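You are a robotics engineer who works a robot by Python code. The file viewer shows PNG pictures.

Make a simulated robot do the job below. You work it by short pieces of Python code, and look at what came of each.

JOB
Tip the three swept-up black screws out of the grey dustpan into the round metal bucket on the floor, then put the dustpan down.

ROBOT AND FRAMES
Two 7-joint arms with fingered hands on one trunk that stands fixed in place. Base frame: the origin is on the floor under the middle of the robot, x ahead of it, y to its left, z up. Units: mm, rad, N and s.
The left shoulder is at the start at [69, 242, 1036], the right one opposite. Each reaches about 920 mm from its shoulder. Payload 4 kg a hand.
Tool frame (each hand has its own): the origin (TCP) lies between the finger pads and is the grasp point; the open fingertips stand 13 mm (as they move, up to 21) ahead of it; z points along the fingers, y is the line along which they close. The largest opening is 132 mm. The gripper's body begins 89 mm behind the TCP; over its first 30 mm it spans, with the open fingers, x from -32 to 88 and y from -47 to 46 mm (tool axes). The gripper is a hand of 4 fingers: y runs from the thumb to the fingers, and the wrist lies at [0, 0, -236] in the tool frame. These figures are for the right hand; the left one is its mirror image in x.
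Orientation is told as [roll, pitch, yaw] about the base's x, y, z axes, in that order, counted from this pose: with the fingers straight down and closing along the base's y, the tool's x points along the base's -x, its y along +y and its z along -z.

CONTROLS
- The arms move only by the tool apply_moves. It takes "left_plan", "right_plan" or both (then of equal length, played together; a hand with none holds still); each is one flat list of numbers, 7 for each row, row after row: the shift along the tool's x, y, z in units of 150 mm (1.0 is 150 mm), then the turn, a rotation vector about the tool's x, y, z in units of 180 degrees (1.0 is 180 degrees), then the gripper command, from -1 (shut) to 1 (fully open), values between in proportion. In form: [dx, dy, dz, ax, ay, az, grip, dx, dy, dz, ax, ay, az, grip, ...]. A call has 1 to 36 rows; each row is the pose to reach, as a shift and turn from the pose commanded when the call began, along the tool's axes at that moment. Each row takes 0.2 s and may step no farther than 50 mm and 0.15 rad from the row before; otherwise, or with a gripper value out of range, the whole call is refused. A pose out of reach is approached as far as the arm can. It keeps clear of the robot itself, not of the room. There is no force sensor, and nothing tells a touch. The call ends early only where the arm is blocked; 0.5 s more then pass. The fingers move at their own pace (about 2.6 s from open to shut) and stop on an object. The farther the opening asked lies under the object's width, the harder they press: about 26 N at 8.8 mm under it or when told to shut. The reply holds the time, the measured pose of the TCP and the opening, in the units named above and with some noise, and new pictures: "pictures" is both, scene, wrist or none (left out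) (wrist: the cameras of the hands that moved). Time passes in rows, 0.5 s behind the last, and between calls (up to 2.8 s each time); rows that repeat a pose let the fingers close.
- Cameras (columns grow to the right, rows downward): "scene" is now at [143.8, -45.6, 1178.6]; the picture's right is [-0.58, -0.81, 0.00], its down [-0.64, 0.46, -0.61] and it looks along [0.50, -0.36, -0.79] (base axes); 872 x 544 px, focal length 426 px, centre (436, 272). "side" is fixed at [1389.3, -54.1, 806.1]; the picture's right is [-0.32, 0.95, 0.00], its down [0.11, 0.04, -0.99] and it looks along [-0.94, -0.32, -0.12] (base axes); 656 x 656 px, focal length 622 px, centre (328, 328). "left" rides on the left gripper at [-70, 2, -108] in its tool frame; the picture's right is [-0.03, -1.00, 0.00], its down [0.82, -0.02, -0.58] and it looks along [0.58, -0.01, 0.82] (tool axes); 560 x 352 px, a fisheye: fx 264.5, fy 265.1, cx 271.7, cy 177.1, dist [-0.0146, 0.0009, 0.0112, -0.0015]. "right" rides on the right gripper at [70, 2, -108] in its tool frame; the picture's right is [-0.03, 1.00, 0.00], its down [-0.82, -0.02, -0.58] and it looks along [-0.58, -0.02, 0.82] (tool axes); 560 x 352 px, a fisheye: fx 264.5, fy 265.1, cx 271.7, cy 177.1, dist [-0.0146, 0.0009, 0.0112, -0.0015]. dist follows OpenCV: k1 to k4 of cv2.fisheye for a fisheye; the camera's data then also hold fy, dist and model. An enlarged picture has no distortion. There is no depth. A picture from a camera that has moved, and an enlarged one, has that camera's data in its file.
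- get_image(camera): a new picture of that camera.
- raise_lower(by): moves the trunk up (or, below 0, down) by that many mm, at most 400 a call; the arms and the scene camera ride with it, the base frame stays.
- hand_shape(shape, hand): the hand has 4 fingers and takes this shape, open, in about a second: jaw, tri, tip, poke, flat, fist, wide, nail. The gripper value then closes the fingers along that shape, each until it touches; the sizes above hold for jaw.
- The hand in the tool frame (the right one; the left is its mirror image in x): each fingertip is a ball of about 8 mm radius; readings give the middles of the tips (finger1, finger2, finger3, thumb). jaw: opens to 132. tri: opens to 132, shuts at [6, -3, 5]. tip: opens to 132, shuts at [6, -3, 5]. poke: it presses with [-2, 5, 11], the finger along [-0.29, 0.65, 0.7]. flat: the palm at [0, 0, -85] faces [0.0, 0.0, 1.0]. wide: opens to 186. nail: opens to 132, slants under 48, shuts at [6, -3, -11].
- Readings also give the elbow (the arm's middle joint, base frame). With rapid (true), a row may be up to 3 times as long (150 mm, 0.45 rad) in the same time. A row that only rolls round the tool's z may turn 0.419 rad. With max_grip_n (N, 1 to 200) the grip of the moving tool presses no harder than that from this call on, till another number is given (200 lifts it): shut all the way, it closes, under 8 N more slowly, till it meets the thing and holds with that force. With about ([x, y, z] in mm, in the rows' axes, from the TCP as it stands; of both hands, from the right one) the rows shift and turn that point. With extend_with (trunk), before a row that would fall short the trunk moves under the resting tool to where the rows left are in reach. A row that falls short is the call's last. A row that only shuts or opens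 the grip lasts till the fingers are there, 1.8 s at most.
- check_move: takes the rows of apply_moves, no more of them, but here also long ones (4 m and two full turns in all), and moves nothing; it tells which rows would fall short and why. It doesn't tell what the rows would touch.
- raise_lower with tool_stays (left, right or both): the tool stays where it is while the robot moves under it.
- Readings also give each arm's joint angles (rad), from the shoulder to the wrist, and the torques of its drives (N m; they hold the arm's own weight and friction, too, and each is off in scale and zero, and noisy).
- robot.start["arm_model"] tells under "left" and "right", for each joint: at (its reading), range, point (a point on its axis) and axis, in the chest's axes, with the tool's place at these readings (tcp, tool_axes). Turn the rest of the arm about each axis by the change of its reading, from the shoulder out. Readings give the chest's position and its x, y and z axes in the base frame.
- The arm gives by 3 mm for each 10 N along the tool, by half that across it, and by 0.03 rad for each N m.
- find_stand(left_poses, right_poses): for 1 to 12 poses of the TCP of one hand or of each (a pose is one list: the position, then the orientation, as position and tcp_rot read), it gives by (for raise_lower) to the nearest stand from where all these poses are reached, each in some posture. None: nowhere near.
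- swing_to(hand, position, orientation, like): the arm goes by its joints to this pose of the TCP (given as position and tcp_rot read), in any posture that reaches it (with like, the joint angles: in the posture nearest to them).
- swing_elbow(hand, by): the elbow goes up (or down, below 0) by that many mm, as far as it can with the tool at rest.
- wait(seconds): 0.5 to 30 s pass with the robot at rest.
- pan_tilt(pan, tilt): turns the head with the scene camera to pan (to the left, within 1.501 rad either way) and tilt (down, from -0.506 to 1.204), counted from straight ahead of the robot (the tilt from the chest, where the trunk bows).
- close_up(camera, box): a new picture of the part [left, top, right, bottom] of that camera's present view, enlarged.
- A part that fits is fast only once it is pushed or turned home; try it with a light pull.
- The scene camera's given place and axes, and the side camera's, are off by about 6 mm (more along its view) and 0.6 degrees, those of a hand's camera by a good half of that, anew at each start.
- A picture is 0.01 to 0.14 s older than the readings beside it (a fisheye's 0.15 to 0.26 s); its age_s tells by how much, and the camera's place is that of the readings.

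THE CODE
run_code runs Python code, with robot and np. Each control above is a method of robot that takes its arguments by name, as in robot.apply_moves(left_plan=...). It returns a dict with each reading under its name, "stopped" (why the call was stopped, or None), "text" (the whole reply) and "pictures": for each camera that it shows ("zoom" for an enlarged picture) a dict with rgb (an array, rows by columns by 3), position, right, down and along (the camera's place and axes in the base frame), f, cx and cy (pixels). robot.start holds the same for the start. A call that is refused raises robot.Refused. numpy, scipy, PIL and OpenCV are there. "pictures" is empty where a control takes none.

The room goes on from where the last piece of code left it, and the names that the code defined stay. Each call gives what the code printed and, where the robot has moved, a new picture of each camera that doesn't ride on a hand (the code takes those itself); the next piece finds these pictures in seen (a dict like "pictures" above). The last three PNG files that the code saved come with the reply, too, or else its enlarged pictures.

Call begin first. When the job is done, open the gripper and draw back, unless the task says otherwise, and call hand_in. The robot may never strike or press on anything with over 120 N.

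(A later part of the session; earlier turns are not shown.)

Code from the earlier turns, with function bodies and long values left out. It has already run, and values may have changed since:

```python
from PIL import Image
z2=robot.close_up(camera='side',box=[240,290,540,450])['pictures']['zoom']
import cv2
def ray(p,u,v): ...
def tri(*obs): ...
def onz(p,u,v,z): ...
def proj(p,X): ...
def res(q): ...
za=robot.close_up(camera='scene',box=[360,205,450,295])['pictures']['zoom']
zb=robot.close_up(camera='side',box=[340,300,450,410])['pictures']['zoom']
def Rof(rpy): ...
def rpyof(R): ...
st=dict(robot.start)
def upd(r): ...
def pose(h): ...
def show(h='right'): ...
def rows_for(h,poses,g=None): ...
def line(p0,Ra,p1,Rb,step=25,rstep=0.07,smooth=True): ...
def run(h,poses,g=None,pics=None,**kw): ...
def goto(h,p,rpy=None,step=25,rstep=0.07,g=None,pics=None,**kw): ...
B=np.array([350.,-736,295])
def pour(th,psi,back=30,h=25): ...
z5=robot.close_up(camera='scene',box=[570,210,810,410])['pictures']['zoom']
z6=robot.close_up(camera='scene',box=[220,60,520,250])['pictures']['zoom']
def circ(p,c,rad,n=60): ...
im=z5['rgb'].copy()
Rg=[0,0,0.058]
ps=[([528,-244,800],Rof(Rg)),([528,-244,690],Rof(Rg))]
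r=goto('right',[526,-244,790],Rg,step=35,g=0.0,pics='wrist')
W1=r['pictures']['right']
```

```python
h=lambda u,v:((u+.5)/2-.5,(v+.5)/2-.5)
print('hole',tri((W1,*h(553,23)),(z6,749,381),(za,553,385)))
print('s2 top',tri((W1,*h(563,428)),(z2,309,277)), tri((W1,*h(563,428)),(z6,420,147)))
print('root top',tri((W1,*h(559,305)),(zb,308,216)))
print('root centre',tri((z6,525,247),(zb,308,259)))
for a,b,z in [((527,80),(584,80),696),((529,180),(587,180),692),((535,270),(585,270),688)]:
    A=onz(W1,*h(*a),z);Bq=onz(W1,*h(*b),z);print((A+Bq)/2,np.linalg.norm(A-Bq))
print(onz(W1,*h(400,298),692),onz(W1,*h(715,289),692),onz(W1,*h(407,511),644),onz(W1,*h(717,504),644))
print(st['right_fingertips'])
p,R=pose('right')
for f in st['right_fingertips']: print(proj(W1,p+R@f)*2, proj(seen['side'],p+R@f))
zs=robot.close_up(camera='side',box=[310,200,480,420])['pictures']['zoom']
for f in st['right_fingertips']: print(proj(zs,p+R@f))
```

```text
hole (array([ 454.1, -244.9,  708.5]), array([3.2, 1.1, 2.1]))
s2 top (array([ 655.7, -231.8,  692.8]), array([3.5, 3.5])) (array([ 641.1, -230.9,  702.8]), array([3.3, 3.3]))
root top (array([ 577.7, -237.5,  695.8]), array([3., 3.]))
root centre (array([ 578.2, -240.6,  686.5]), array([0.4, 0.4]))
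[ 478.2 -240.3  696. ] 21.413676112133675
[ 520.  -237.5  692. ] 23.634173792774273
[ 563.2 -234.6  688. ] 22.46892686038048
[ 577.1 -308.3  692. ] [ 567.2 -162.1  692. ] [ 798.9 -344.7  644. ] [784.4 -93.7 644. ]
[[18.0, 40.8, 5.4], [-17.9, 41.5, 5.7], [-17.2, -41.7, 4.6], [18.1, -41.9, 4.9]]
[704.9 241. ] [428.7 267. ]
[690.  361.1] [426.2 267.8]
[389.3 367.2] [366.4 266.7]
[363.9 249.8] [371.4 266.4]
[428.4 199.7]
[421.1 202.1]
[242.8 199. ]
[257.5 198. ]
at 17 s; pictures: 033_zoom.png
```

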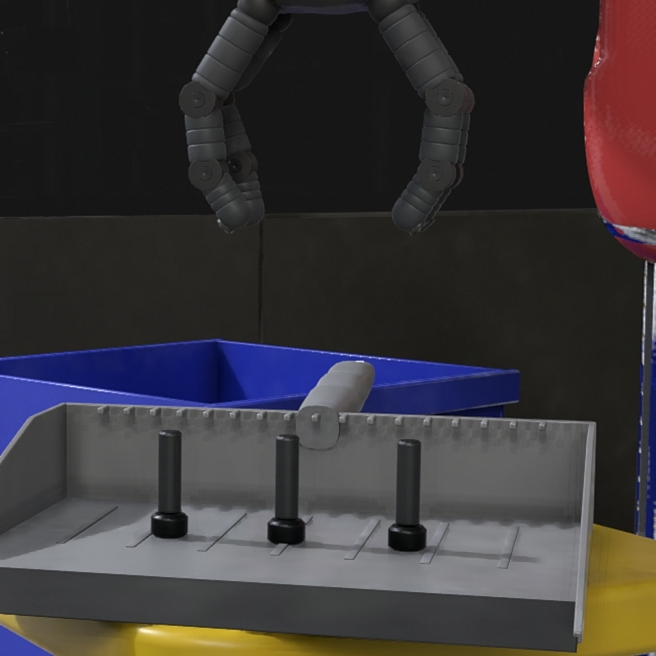

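```python
Rg=[0,0.08,0.062]
r=goto('right',[528,-240,725],Rg,step=15,g=-0.2,pics='wrist');show()
W2=robot.get_image(camera='right')['pictures']['right'];Image.fromarray(W2['rgb']).resize((1120,704),Image.LANCZOS).save('a.png')
zs=robot.close_up(camera='side',box=[335,270,455,390])['pictures']['zoom'];Image.fromarray(zs['rgb']).save('b.png')
zt=robot.close_up(camera='scene',box=[320,170,480,290])['pictures']['zoom'];Image.fromarray(zt['rgb']).save('c.png')
p,R=pose('right')
for f in st['right_fingertips']: print(p+R@f,proj(W2,p+R@f)*2, proj(zs,p+R@f),proj(zt,p+R@f))
```

```text
right [527.9, -239.7, 725.2] [0.  4.8 3.8] open 53.3 q [-0.984, 2.391, 0.965, 1.808, -1.318, 1.227, 2.423] elbow [343.2, -464.6, 1083.9] chest [60.7, -0.2, 1006.6] [-235.0, 521.0]
[ 506.9 -206.3  721.7] [681.9 249.5] [500.8 236. ] [351.6 327.7]
[ 542.7 -204.7  718.5] [664.4 370.4] [482.  261.4] [287.  264.7]
[ 547.7 -272.2  718.1] [419.3 376.1] [216.5 256.3] [464.8 166.5]
[ 512.  -276.6  721.4] [388.8 258.7] [234.2 230.6] [539.8 218.6]
at 19 s; pictures: scene, side, a.png, b.png, c.png
```

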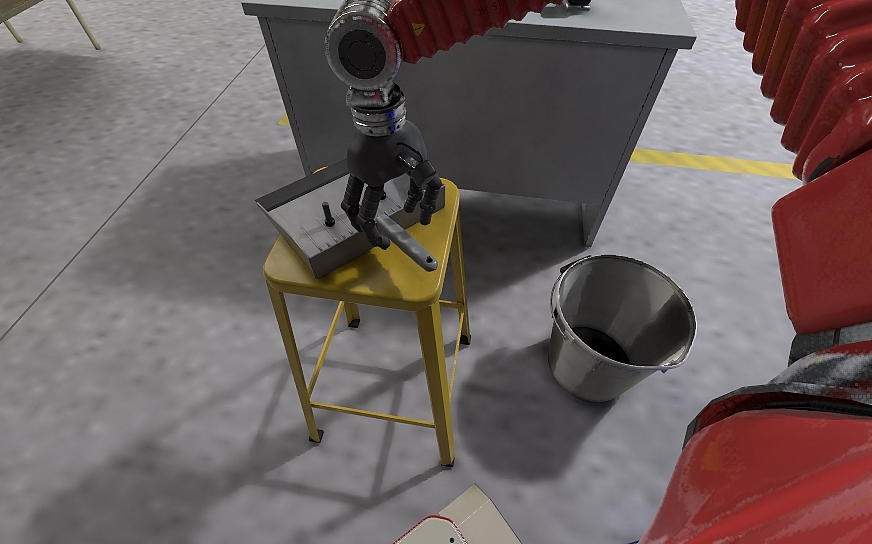

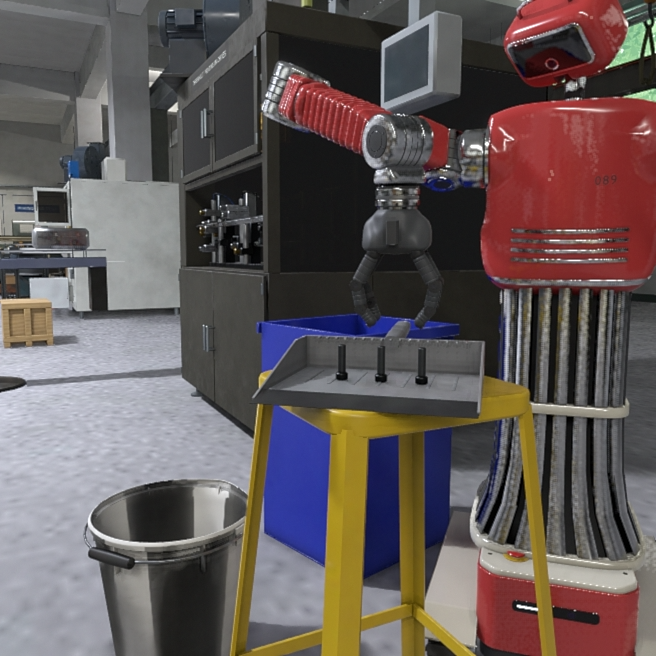

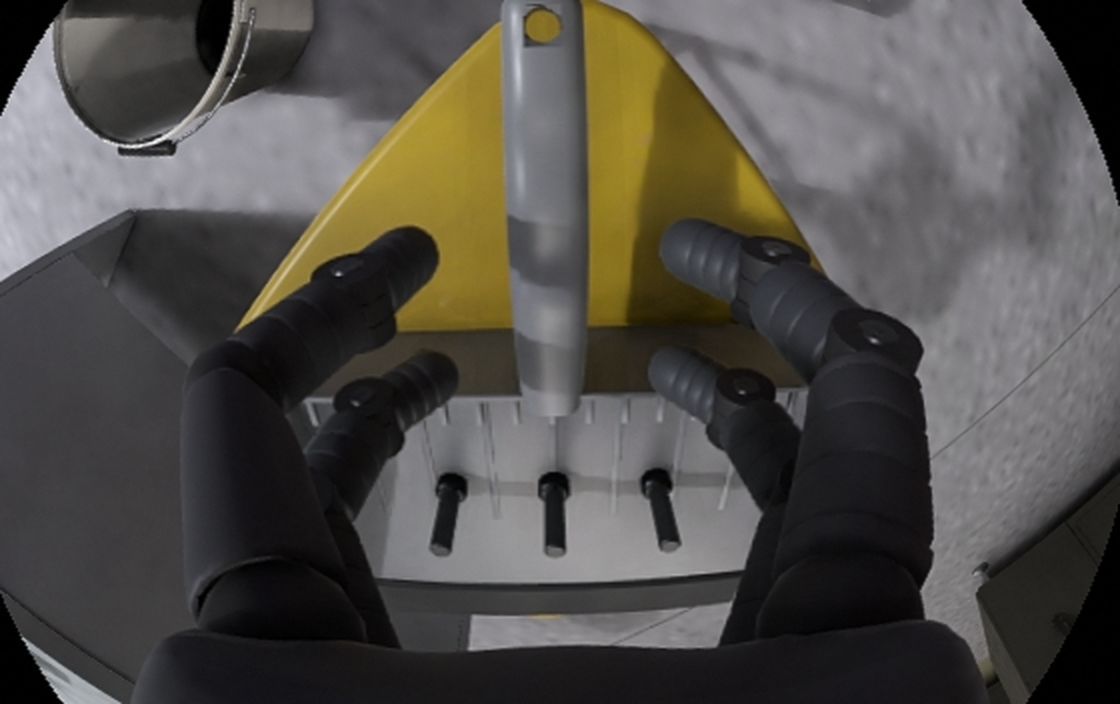

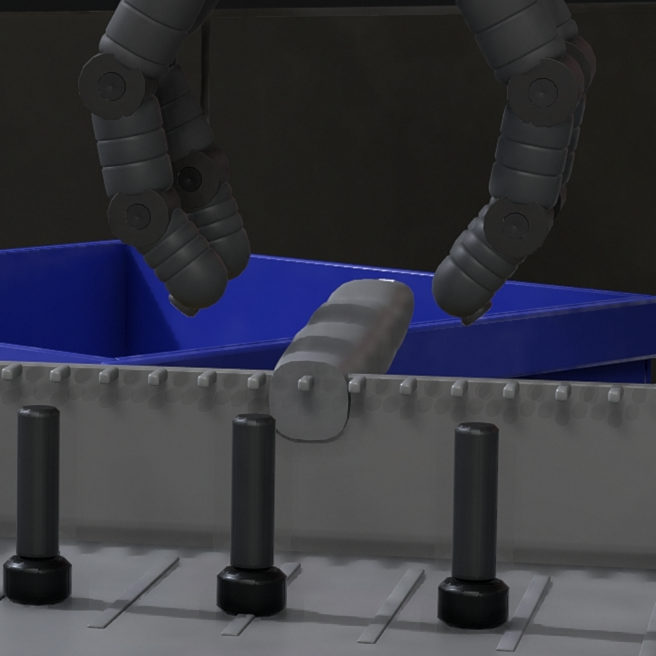

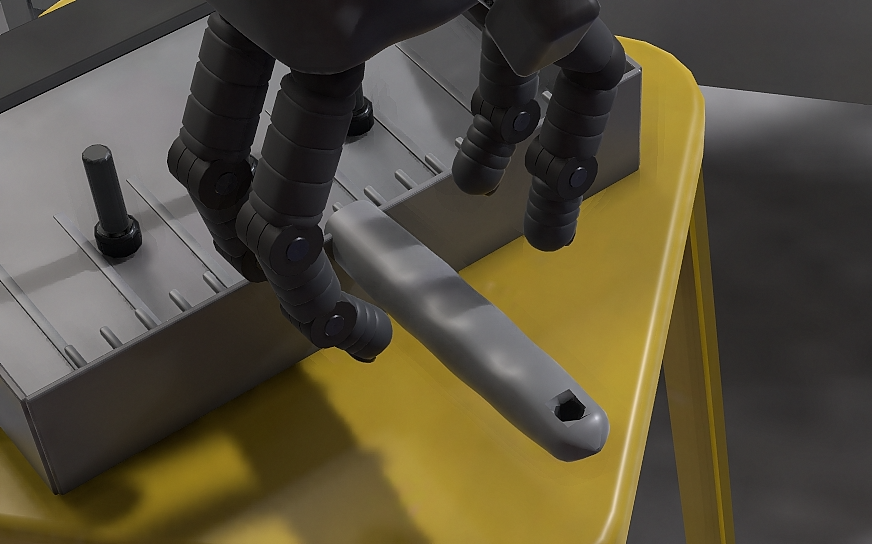

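```python
os_=np.array([19,-24]);ot=np.array([-11,-5])
print('hole',tri((zs,*(np.array([386,281])+os_)),(zt,*(np.array([570,405])+ot))))
print('root top',tri((zs,*(np.array([310,362])+os_)),(zt,*(np.array([349,208])+ot))))
def onx(p,u,v,x):
    o,d=ray(p,u,v);return o+d*(x-o[0])/d[0]
print('root c',onx(zs,*(np.array([310,402])+os_),578),onx(zs,*(np.array([310,362])+os_),578),onx(zs,*(np.array([310,441])+os_),578))
print('backwall',onz(W2,*h(500,398),697),onz(W2,*h(600,395),697), 'root', onz(W2,*h(551,415),702))
print('hole',tri((W2,*h(542,25)),(zs,*(np.array([386,281])+os_))))
```

```text
hole (array([ 455.8, -243.2,  710.9]), array([1.6, 1.6]))
root top (array([ 571.9, -237.6,  701.6]), array([0.6, 0.6]))
root c [ 578.  -235.6  692.3] [ 578.  -235.7  702.1] [ 578.  -235.5  682.6]
backwall [ 568.7 -251.4  697. ] [ 566.2 -218.6  697. ] root [ 571.2 -234.5  702. ]
hole (array([ 456.2, -241.8,  710.2]), array([0.1, 0.1]))
at 19 s; pictures: none, as the robot has not moved
```

```python
Rg=[0,0.075,0.062]
r=goto('right',[531,-239,699],Rg,step=8,g=-0.4);show()
p,R=pose('right')
r=run('right',[(p,R)]*6,g=-1.0);show();print(st['right_fingertips'])
GP=pose('right')
def looks(sidebox=None,scenebox=None):
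    global W,zs,zt
    W=robot.get_image(camera='right')['pictures']['right'];Image.fromarray(W['rgb']).resize((1120,704),Image.LANCZOS).save('a.png')
    if sidebox: zs=robot.close_up(camera='side',box=sidebox)['pictures']['zoom'];Image.fromarray(zs['rgb']).save('b.png')
    if scenebox: zt=robot.close_up(camera='scene',box=scenebox)['pictures']['zoom'];Image.fromarray(zt['rgb']).save('c.png')
looks([335,270,455,390],[320,170,480,290]);Wg=W
```

```text
right [530.5, -238.1, 699.9] [0.  4.1 3.6] open 38.5 q [-1.021, 2.407, 0.939, 1.796, -1.351, 1.171, 2.431] elbow [349.3, -461.0, 1075.9] chest [58.9, -0.3, 1006.4] [-235.0, 521.0]
right [530.7, -238.9, 699.4] [0.1 4.2 3.6] open 17.1 q [-1.023, 2.407, 0.939, 1.794, -1.351, 1.169, 2.429] elbow [349.3, -461.0, 1075.9] chest [59.1, -0.3, 1006.4] [-235.0, 521.0]
[[17.8, 16.4, 3.9], [-17.5, 16.1, 5.2], [-17.5, -15.0, 3.9], [18.2, -15.8, 5.5]]
at 23 s; pictures: scene, side, a.png, b.png, c.png
```

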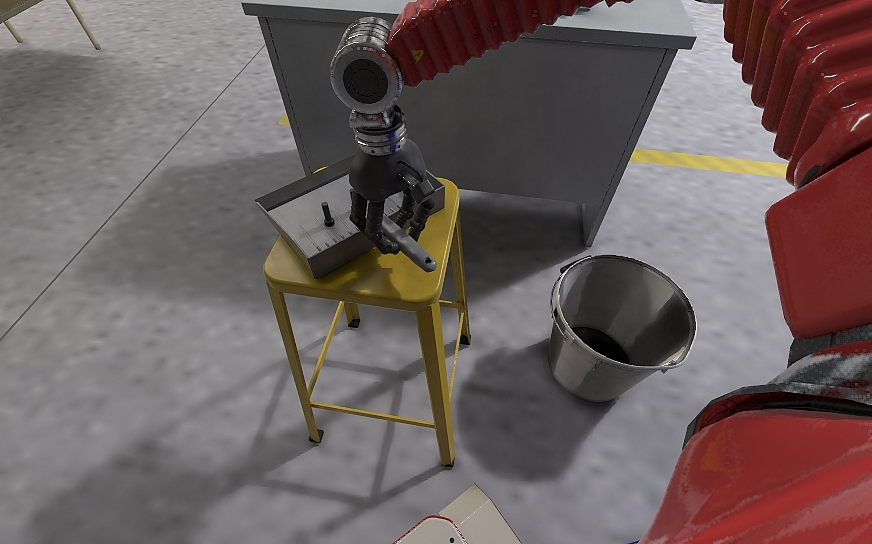

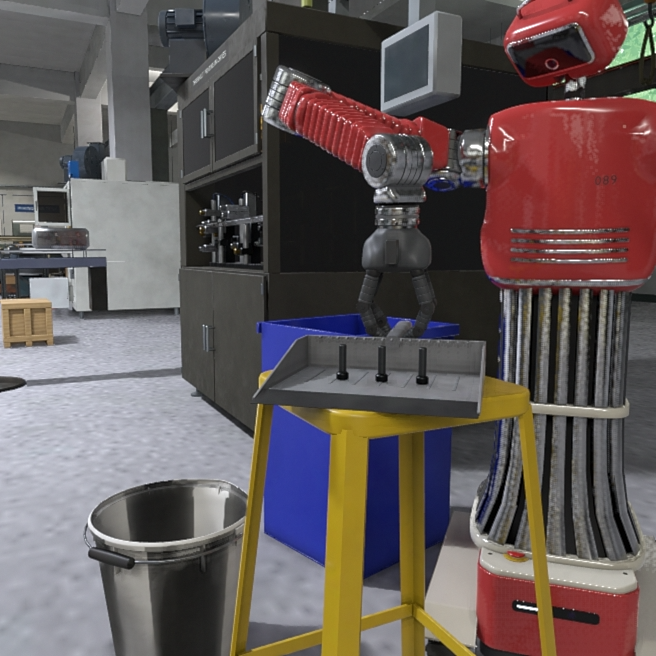

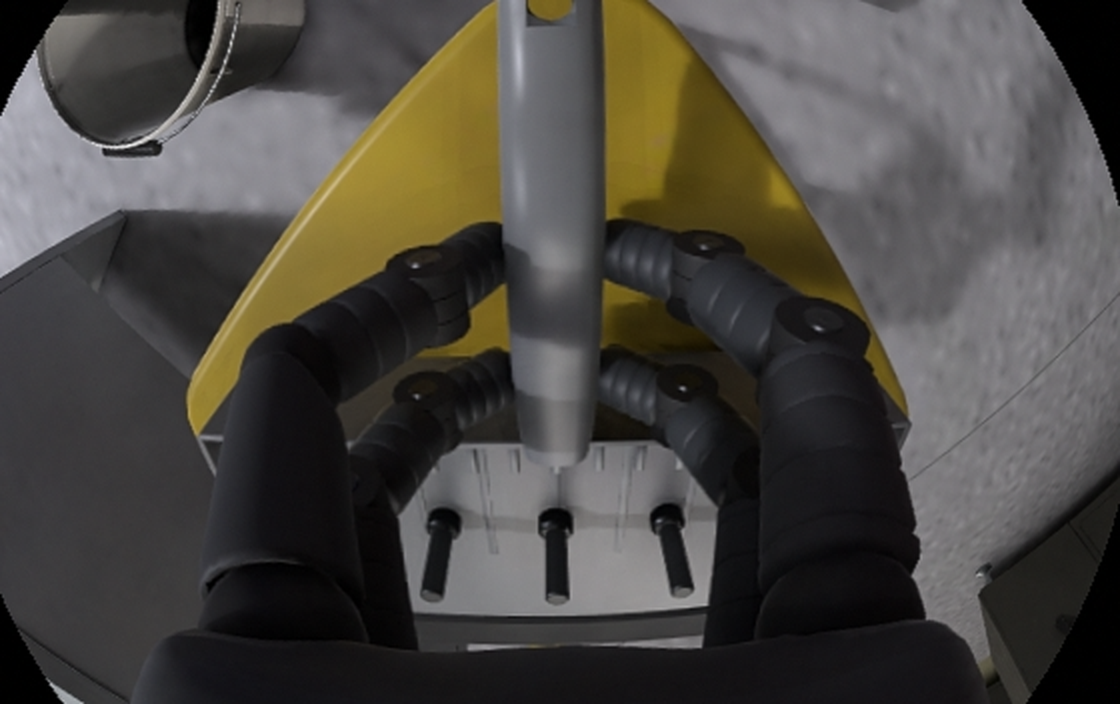

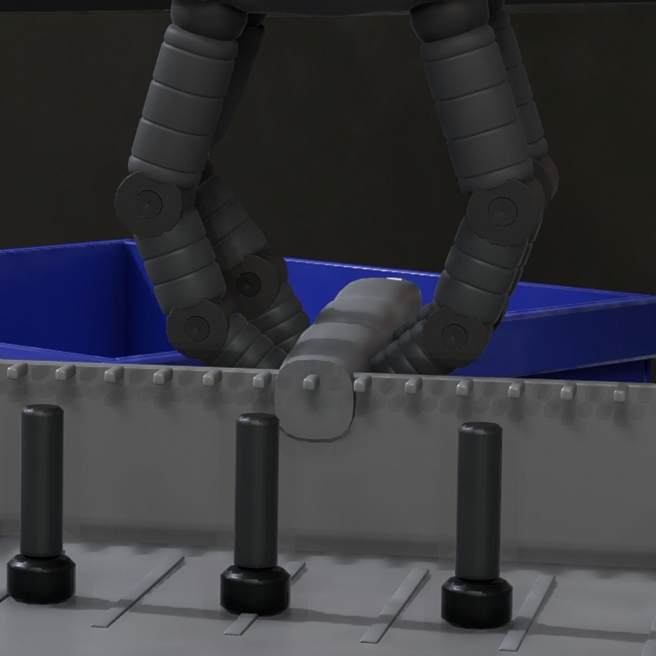

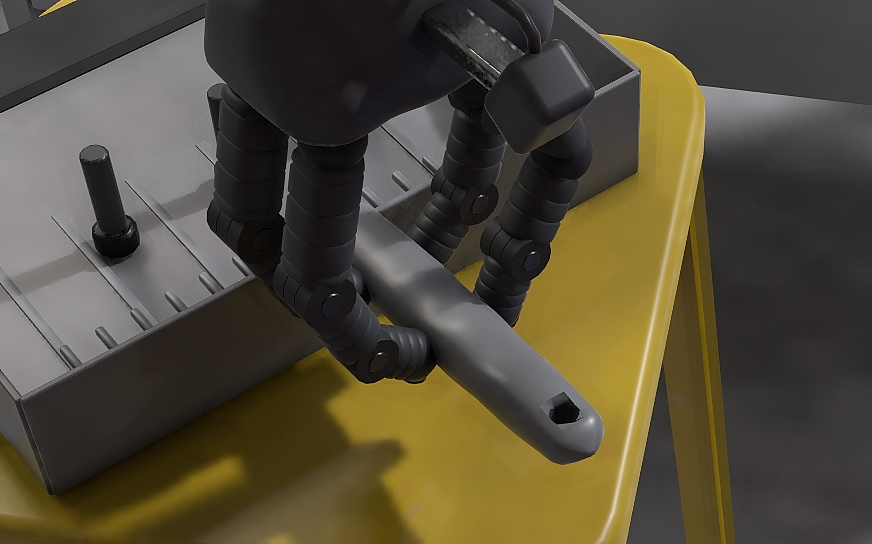

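```python
p,R=pose('right')
r=goto('right',p+[0,0,20],step=3);show();print(st['right_fingertips'])
looks([240,250,500,450],[240,130,480,300])
```

```text
right [531.2, -238.9, 719.5] [0.1 4.1 3.6] open 17.1 q [-0.993, 2.393, 0.963, 1.806, -1.333, 1.21, 2.428] elbow [340.4, -466.0, 1080.4] chest [59.2, -0.5, 1006.2] [-235.0, 521.0]
[[17.8, 16.4, 3.9], [-17.5, 16.1, 5.2], [-17.5, -15.0, 3.9], [18.2, -15.8, 5.5]]
at 26 s; pictures: scene, side, a.png, b.png, c.png
```

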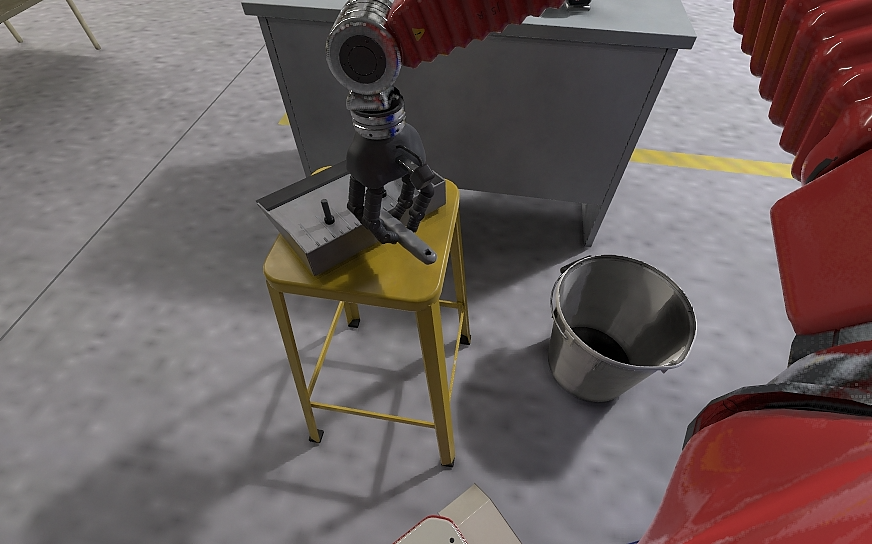

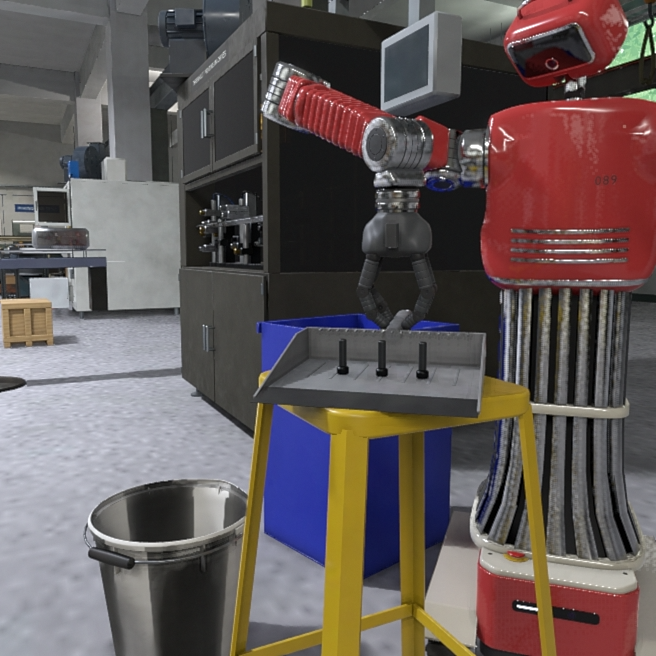

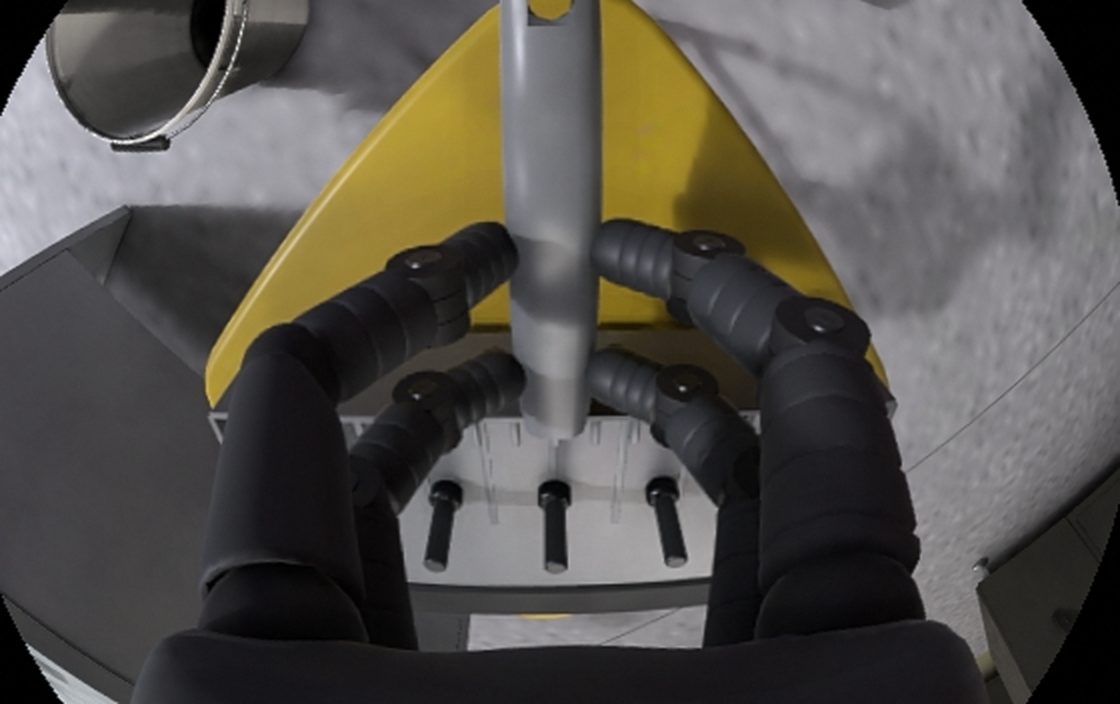

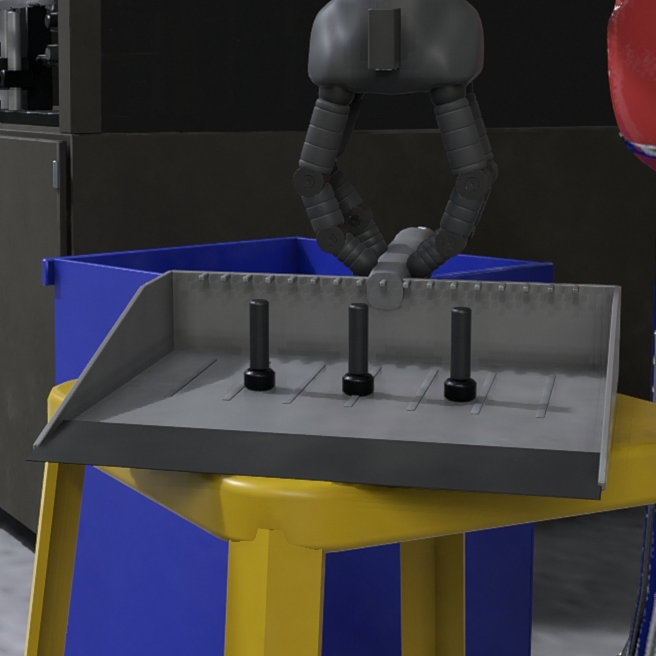

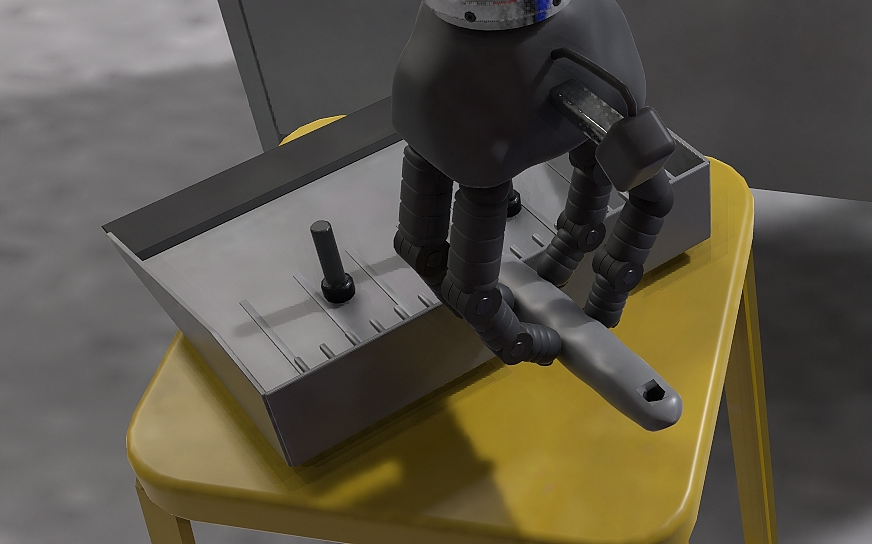

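```python
print(st['right_joint torques'])
za1=robot.close_up(camera='side',box=[335,270,455,390])['pictures']['zoom']
r=upd(robot.wait(seconds=1.0));print(st['right_joint torques'],st['right_opening'],st['right_fingertips'])
za2=robot.close_up(camera='side',box=[335,270,455,390])['pictures']['zoom']
Image.fromarray(np.hstack([za1['rgb'],za2['rgb']])).save('a.png')
zt=robot.close_up(camera='scene',box=[360,195,450,275])['pictures']['zoom'];Image.fromarray(zt['rgb']).save('b.png')
zw=robot.close_up(camera='right',box=[200,80,360,240])['pictures']['zoom'];Image.fromarray(zw['rgb']).save('c.png')
```

```text
[18.63, 3.05, 8.15, -0.27, -0.06, 0.08, 0.02]
[18.67, 3.31, 7.76, -0.46, 0.04, 0.0, 0.0] 17.1 [[17.8, 16.4, 3.9], [-17.5, 16.1, 5.2], [-17.5, -15.0, 3.9], [18.2, -15.8, 5.5]]
at 27 s; pictures: scene, side, a.png, b.png, c.png
```

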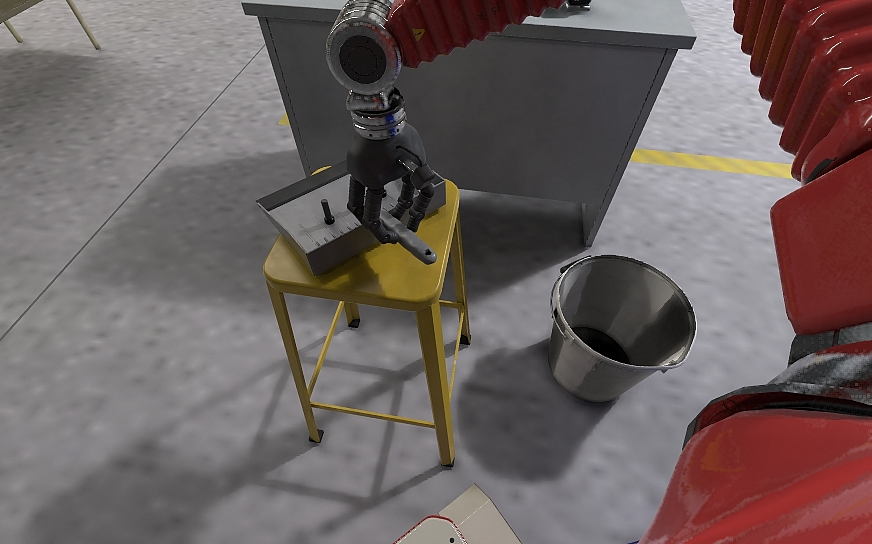

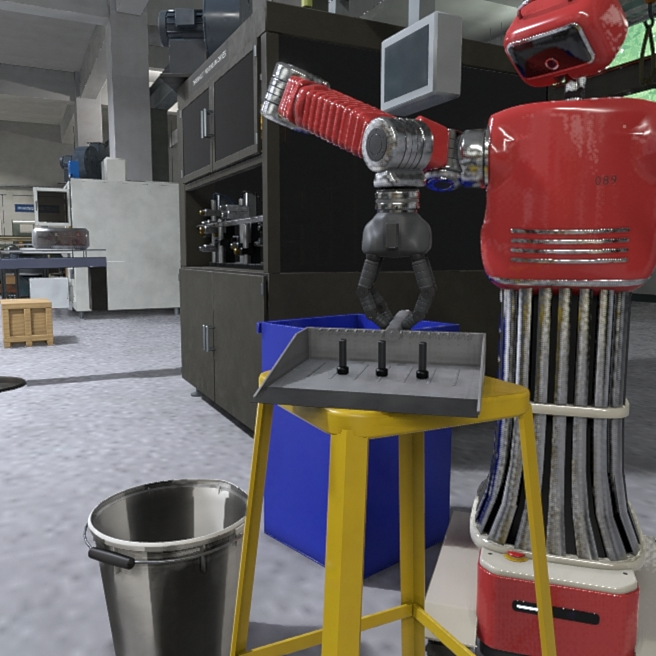

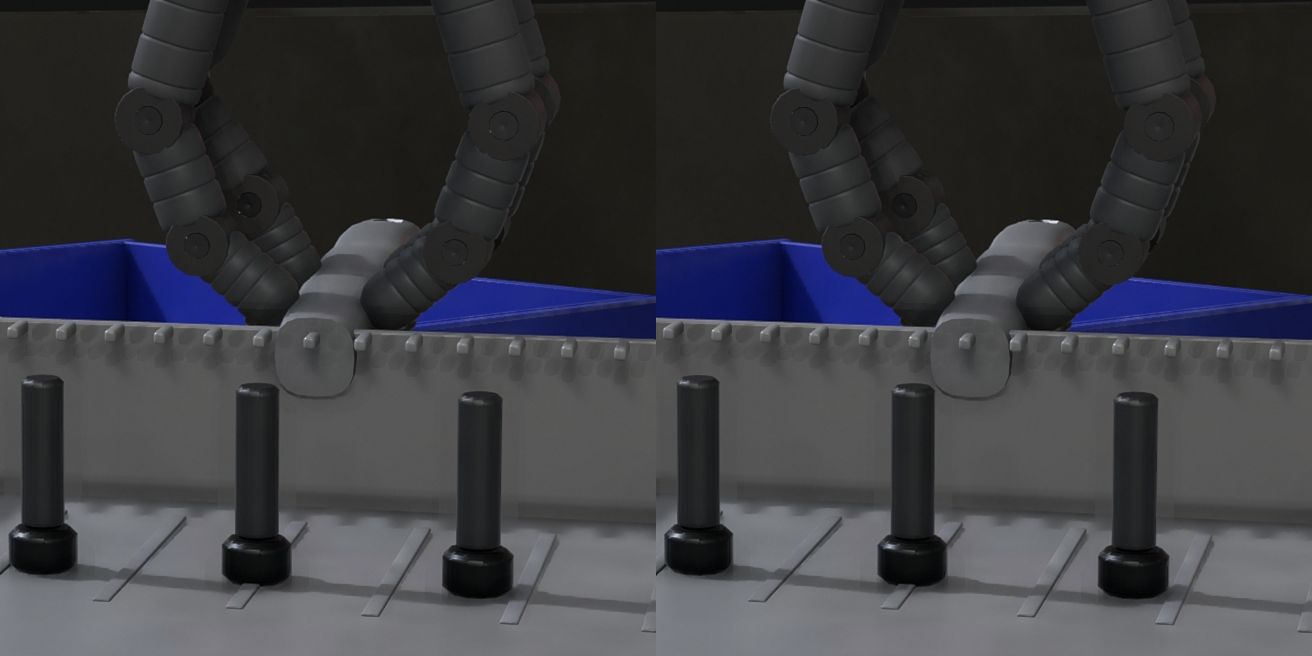

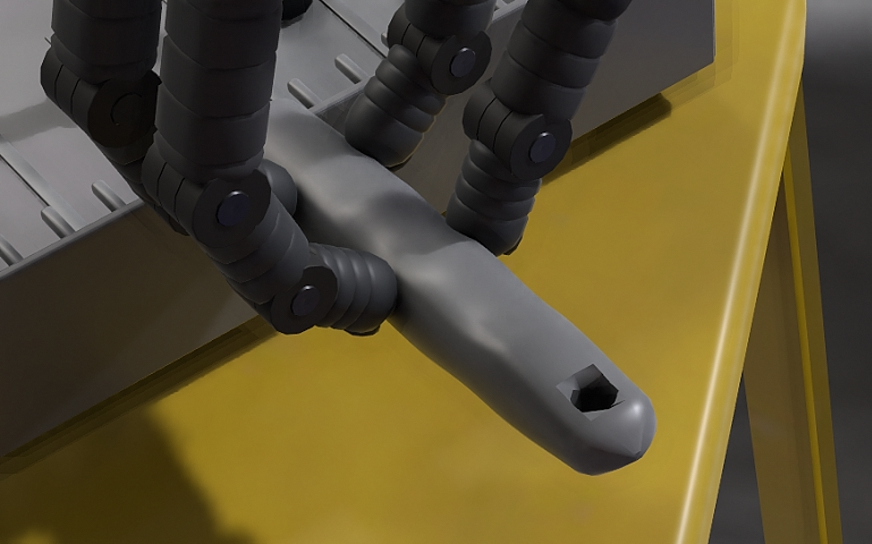

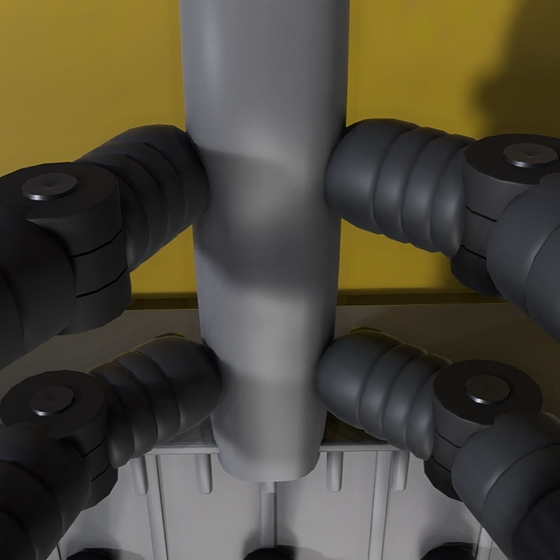

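```python
def torq(n=3):
    T=[]
    for i in range(n):
        r=upd(robot.wait(seconds=0.5));T.append(r['right_joint torques'])
    return np.round(np.mean(T,0),2).tolist()
print('holding',torq())
p,R=pose('right')
r=goto('right',[530.7,-238.9,706.5],step=3);show();print(st['right_fingertips'])
za1=robot.close_up(camera='side',box=[335,270,455,390])['pictures']['zoom']
print('down',torq())
p,R=pose('right')
r=run('right',[(p,R)]*2,g=-0.4);show()
print('open',torq())
za2=robot.close_up(camera='side',box=[335,270,455,390])['pictures']['zoom']
looks(None,[360,195,450,275])
Image.fromarray(np.hstack([za1['rgb'],za2['rgb']])).save('b.png')
```

```text
holding [18.89, 3.33, 7.89, -0.51, 0.05, 0.01, 0.02]
right [530.5, -238.0, 706.5] [0.1 3.3 3.6] open 17.5 q [-1.009, 2.393, 0.948, 1.813, -1.361, 1.175, 2.44] elbow [345.4, -465.2, 1076.9] chest [59.1, -0.3, 1006.3] [-235.0, 521.0]
[[17.8, 16.4, 3.9], [-17.3, 16.4, 4.4], [-17.5, -15.0, 3.9], [18.2, -15.8, 5.5]]
down [17.61, 3.36, 6.85, 0.0, 0.41, 0.33, 0.0]
right [530.0, -239.6, 706.0] [-0.1  4.1  3.6] open 38.6 q [-1.012, 2.4, 0.948, 1.799, -1.347, 1.183, 2.429] elbow [345.7, -460.8, 1077.0] chest [59.0, -0.3, 1006.3] [-235.0, 521.0]
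open [17.89, 3.03, 7.11, -0.29, 0.06, 0.03, 0.02]
at 34 s; pictures: scene, side, a.png, c.png, b.png
```

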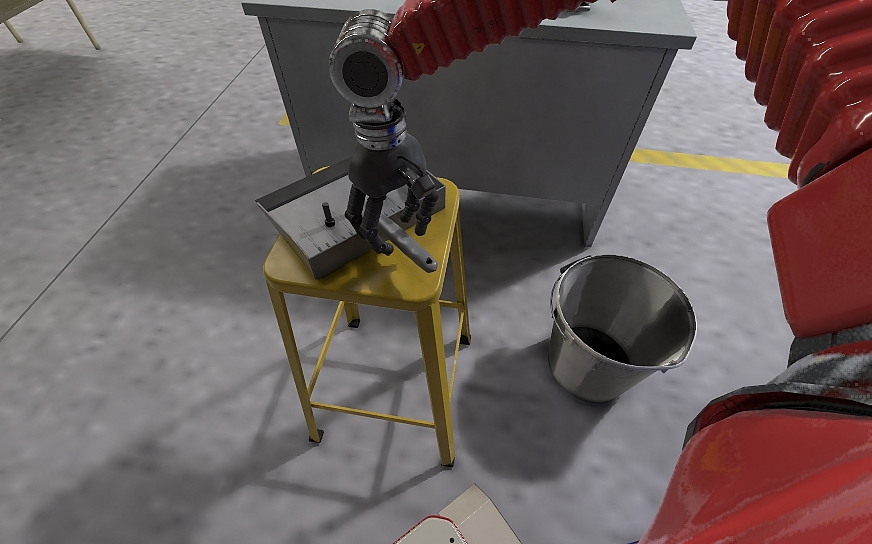

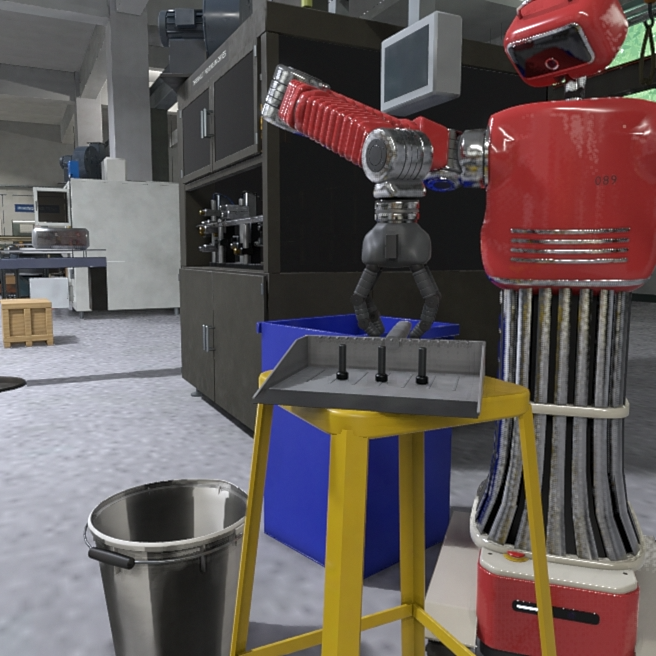

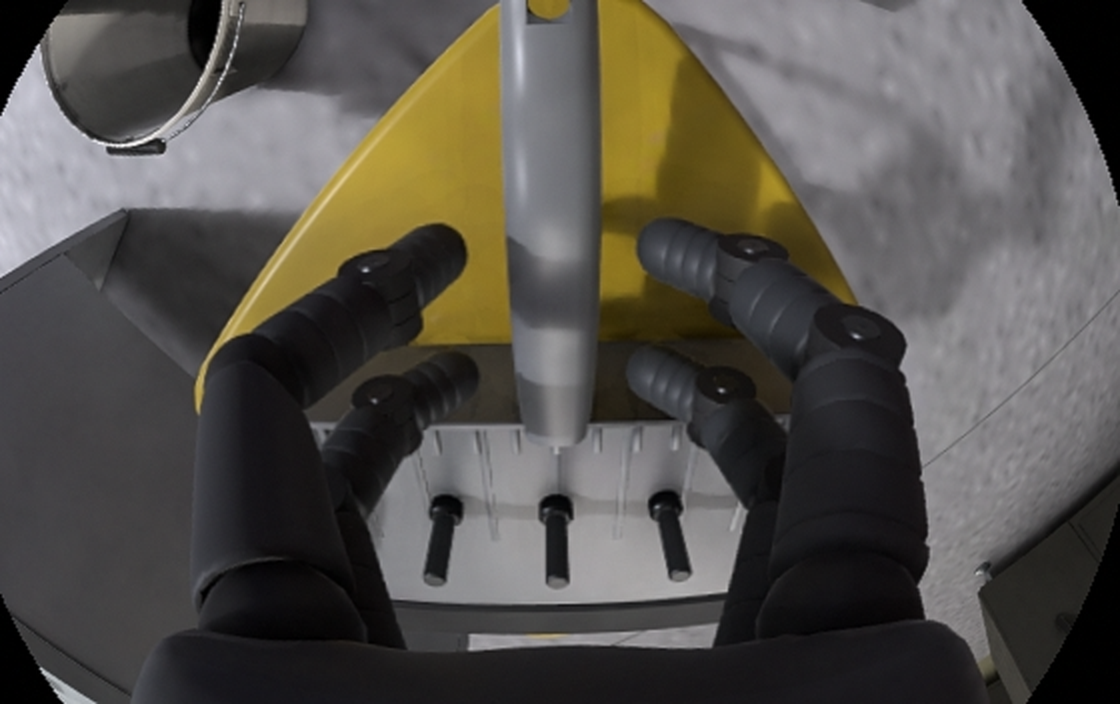

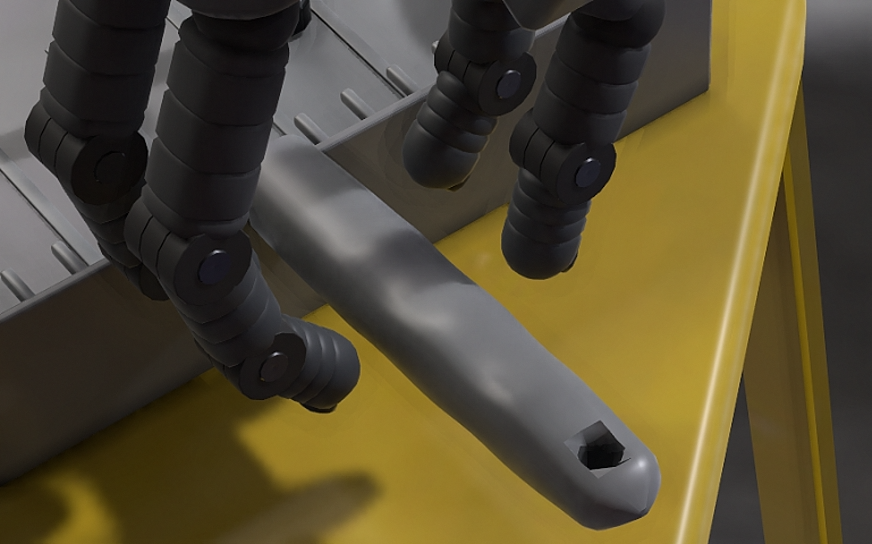

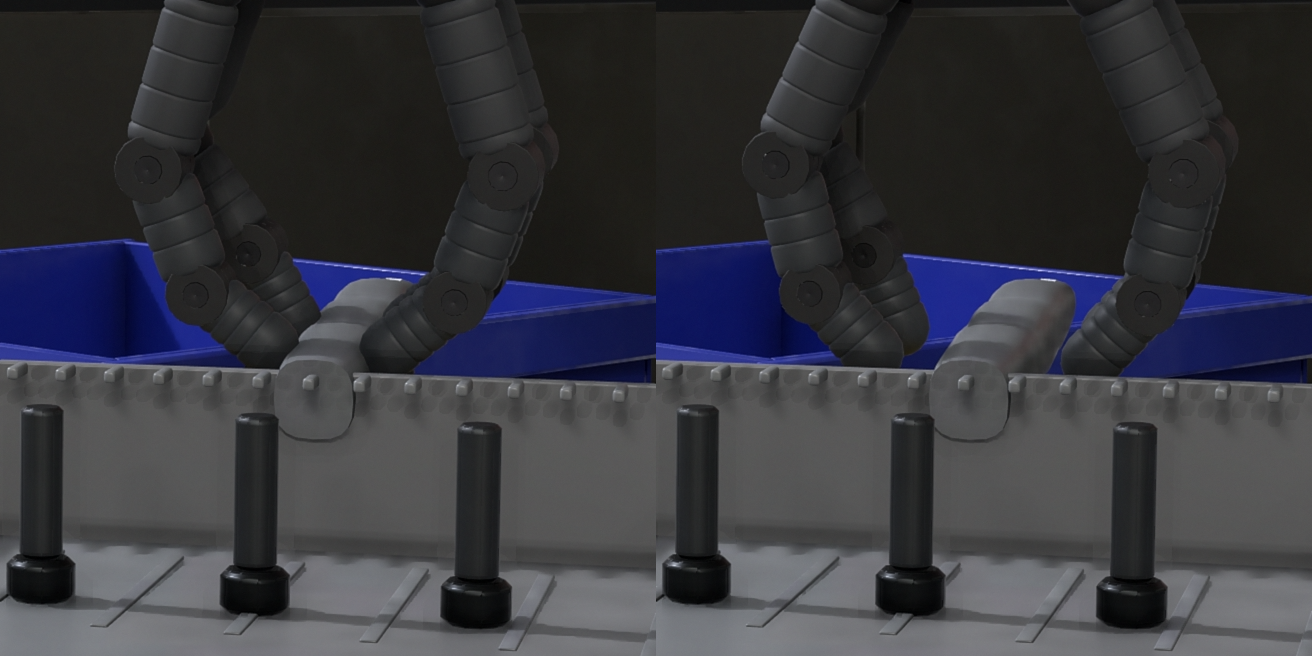

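```python
Rg=[0,np.radians(15),0.062]
r=goto('right',[530,-239,696.5],Rg,step=5,rstep=0.04);show()
p,R=pose('right')
r=run('right',[(p,R)]*10,g=-1.0);show();print(st['right_fingertips']);print(torq(2))
GP=pose('right')
looks([335,270,455,390],[360,195,450,275]);Wg=W;zg=zs
```

```text
right [531.2, -238.5, 696.7] [ 0.2 14.7  3.6] open 38.6 q [-1.082, 2.491, 0.962, 1.606, -1.173, 1.312, 2.286] elbow [368.4, -435.9, 1061.9] chest [59.2, -0.3, 1006.2] [-235.0, 521.0]
right [530.8, -238.8, 696.4] [ 0.4 15.2  3.8] open 16.4 q [-1.086, 2.491, 0.963, 1.599, -1.164, 1.316, 2.274] elbow [367.4, -436.1, 1063.6] chest [59.1, -0.3, 1006.2] [-235.0, 521.0]
[[18.0, 16.8, 5.0], [-18.3, 15.1, 5.7], [-18.5, -15.3, 4.4], [18.3, -13.9, 4.7]]
[20.12, 2.58, 7.27, -0.62, 0.16, 0.17, 0.06]
at 40 s; pictures: scene, side, a.png, b.png, c.png
```

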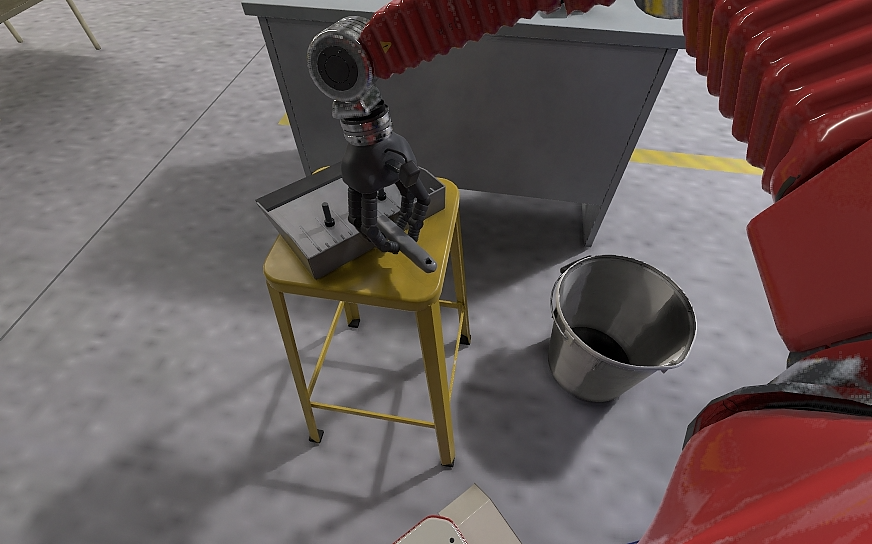

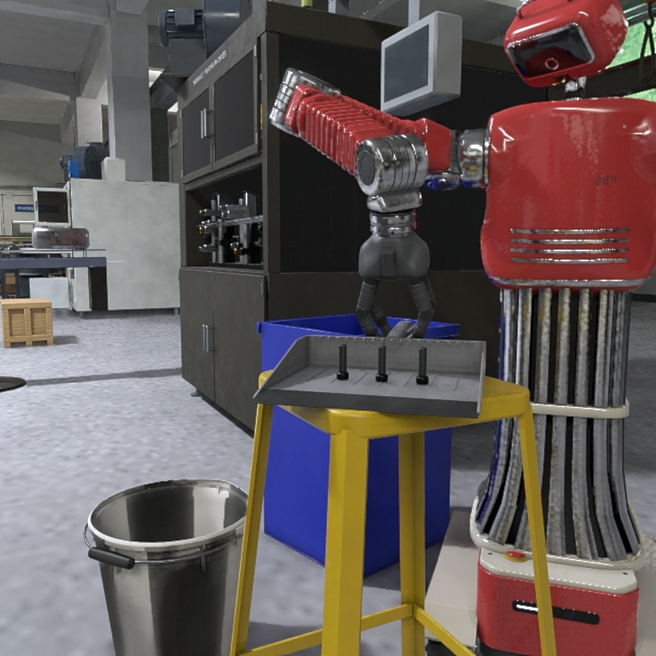

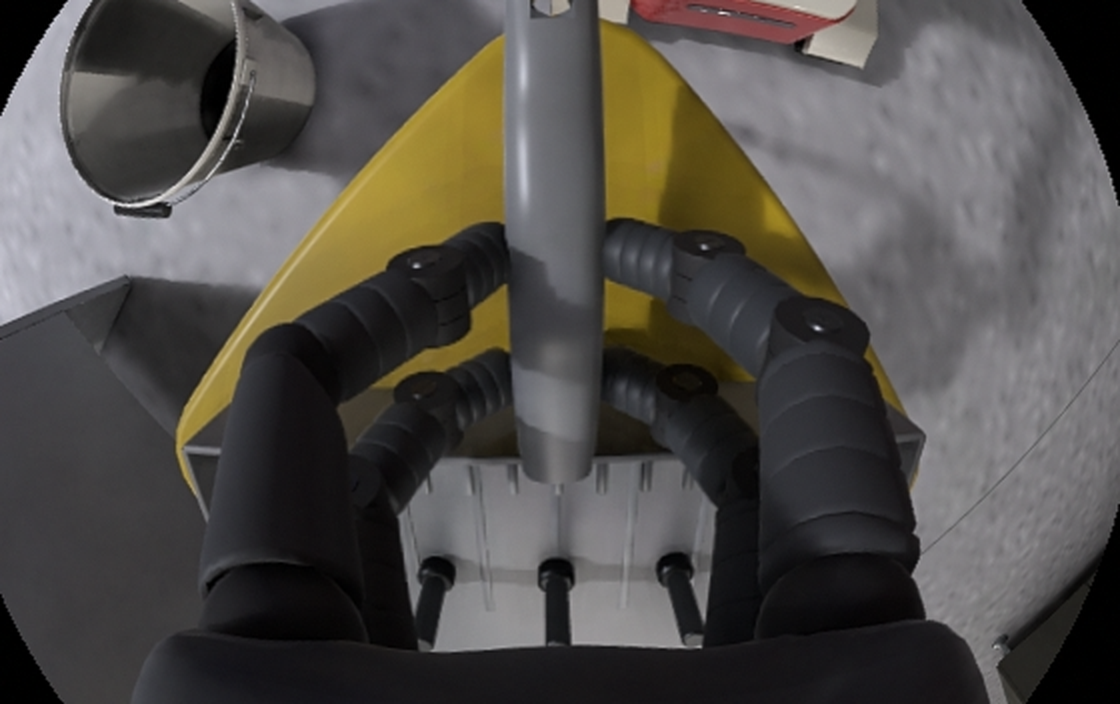

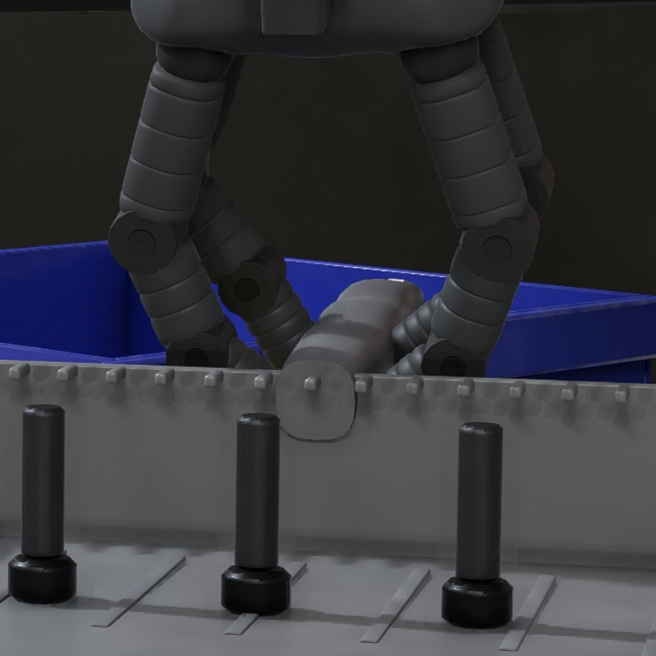

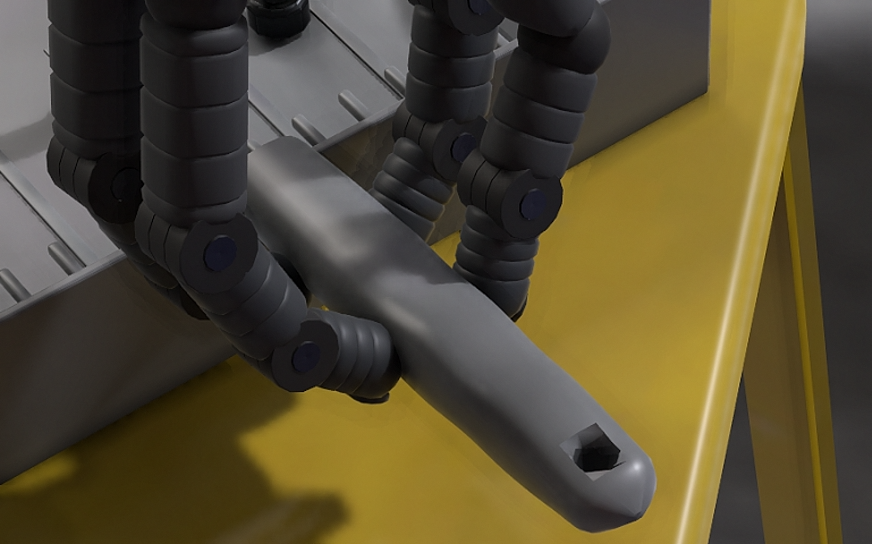

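```python
ims=[zg['rgb']]
for i in range(3):
    p,R=pose('right')
    r=run('right',[(p+[0,0,5*t],R) for t in (0.25,0.5,0.75,1)]);print(st['right_position'],np.degrees(st['right_tcp_rot']),st['right_opening'],st['right_joint torques'])
    ims.append(robot.close_up(camera='side',box=[335,270,455,390])['pictures']['zoom']['rgb'])
looks([240,250,500,450])
Image.fromarray(np.vstack([np.hstack(ims[:2]),np.hstack(ims[2:])])).save('c.png')
```

```text
[529.1, -238.3, 701.7] [ 0.5 15.4  3.7] 16.6 [21.06, 3.16, 7.59, -0.73, 0.32, 0.34, 0.01]
[529.3, -238.8, 706.5] [ 0.1 15.1  3.1] 16.7 [20.84, 2.87, 7.92, -1.22, 0.17, 0.11, -0.04]
[530.3, -238.1, 712.1] [ 0.2 15.1  3.2] 16.7 [21.86, 2.11, 8.21, -0.61, 0.14, 0.13, 0.03]
at 44 s; pictures: scene, side, a.png, b.png, c.png
```

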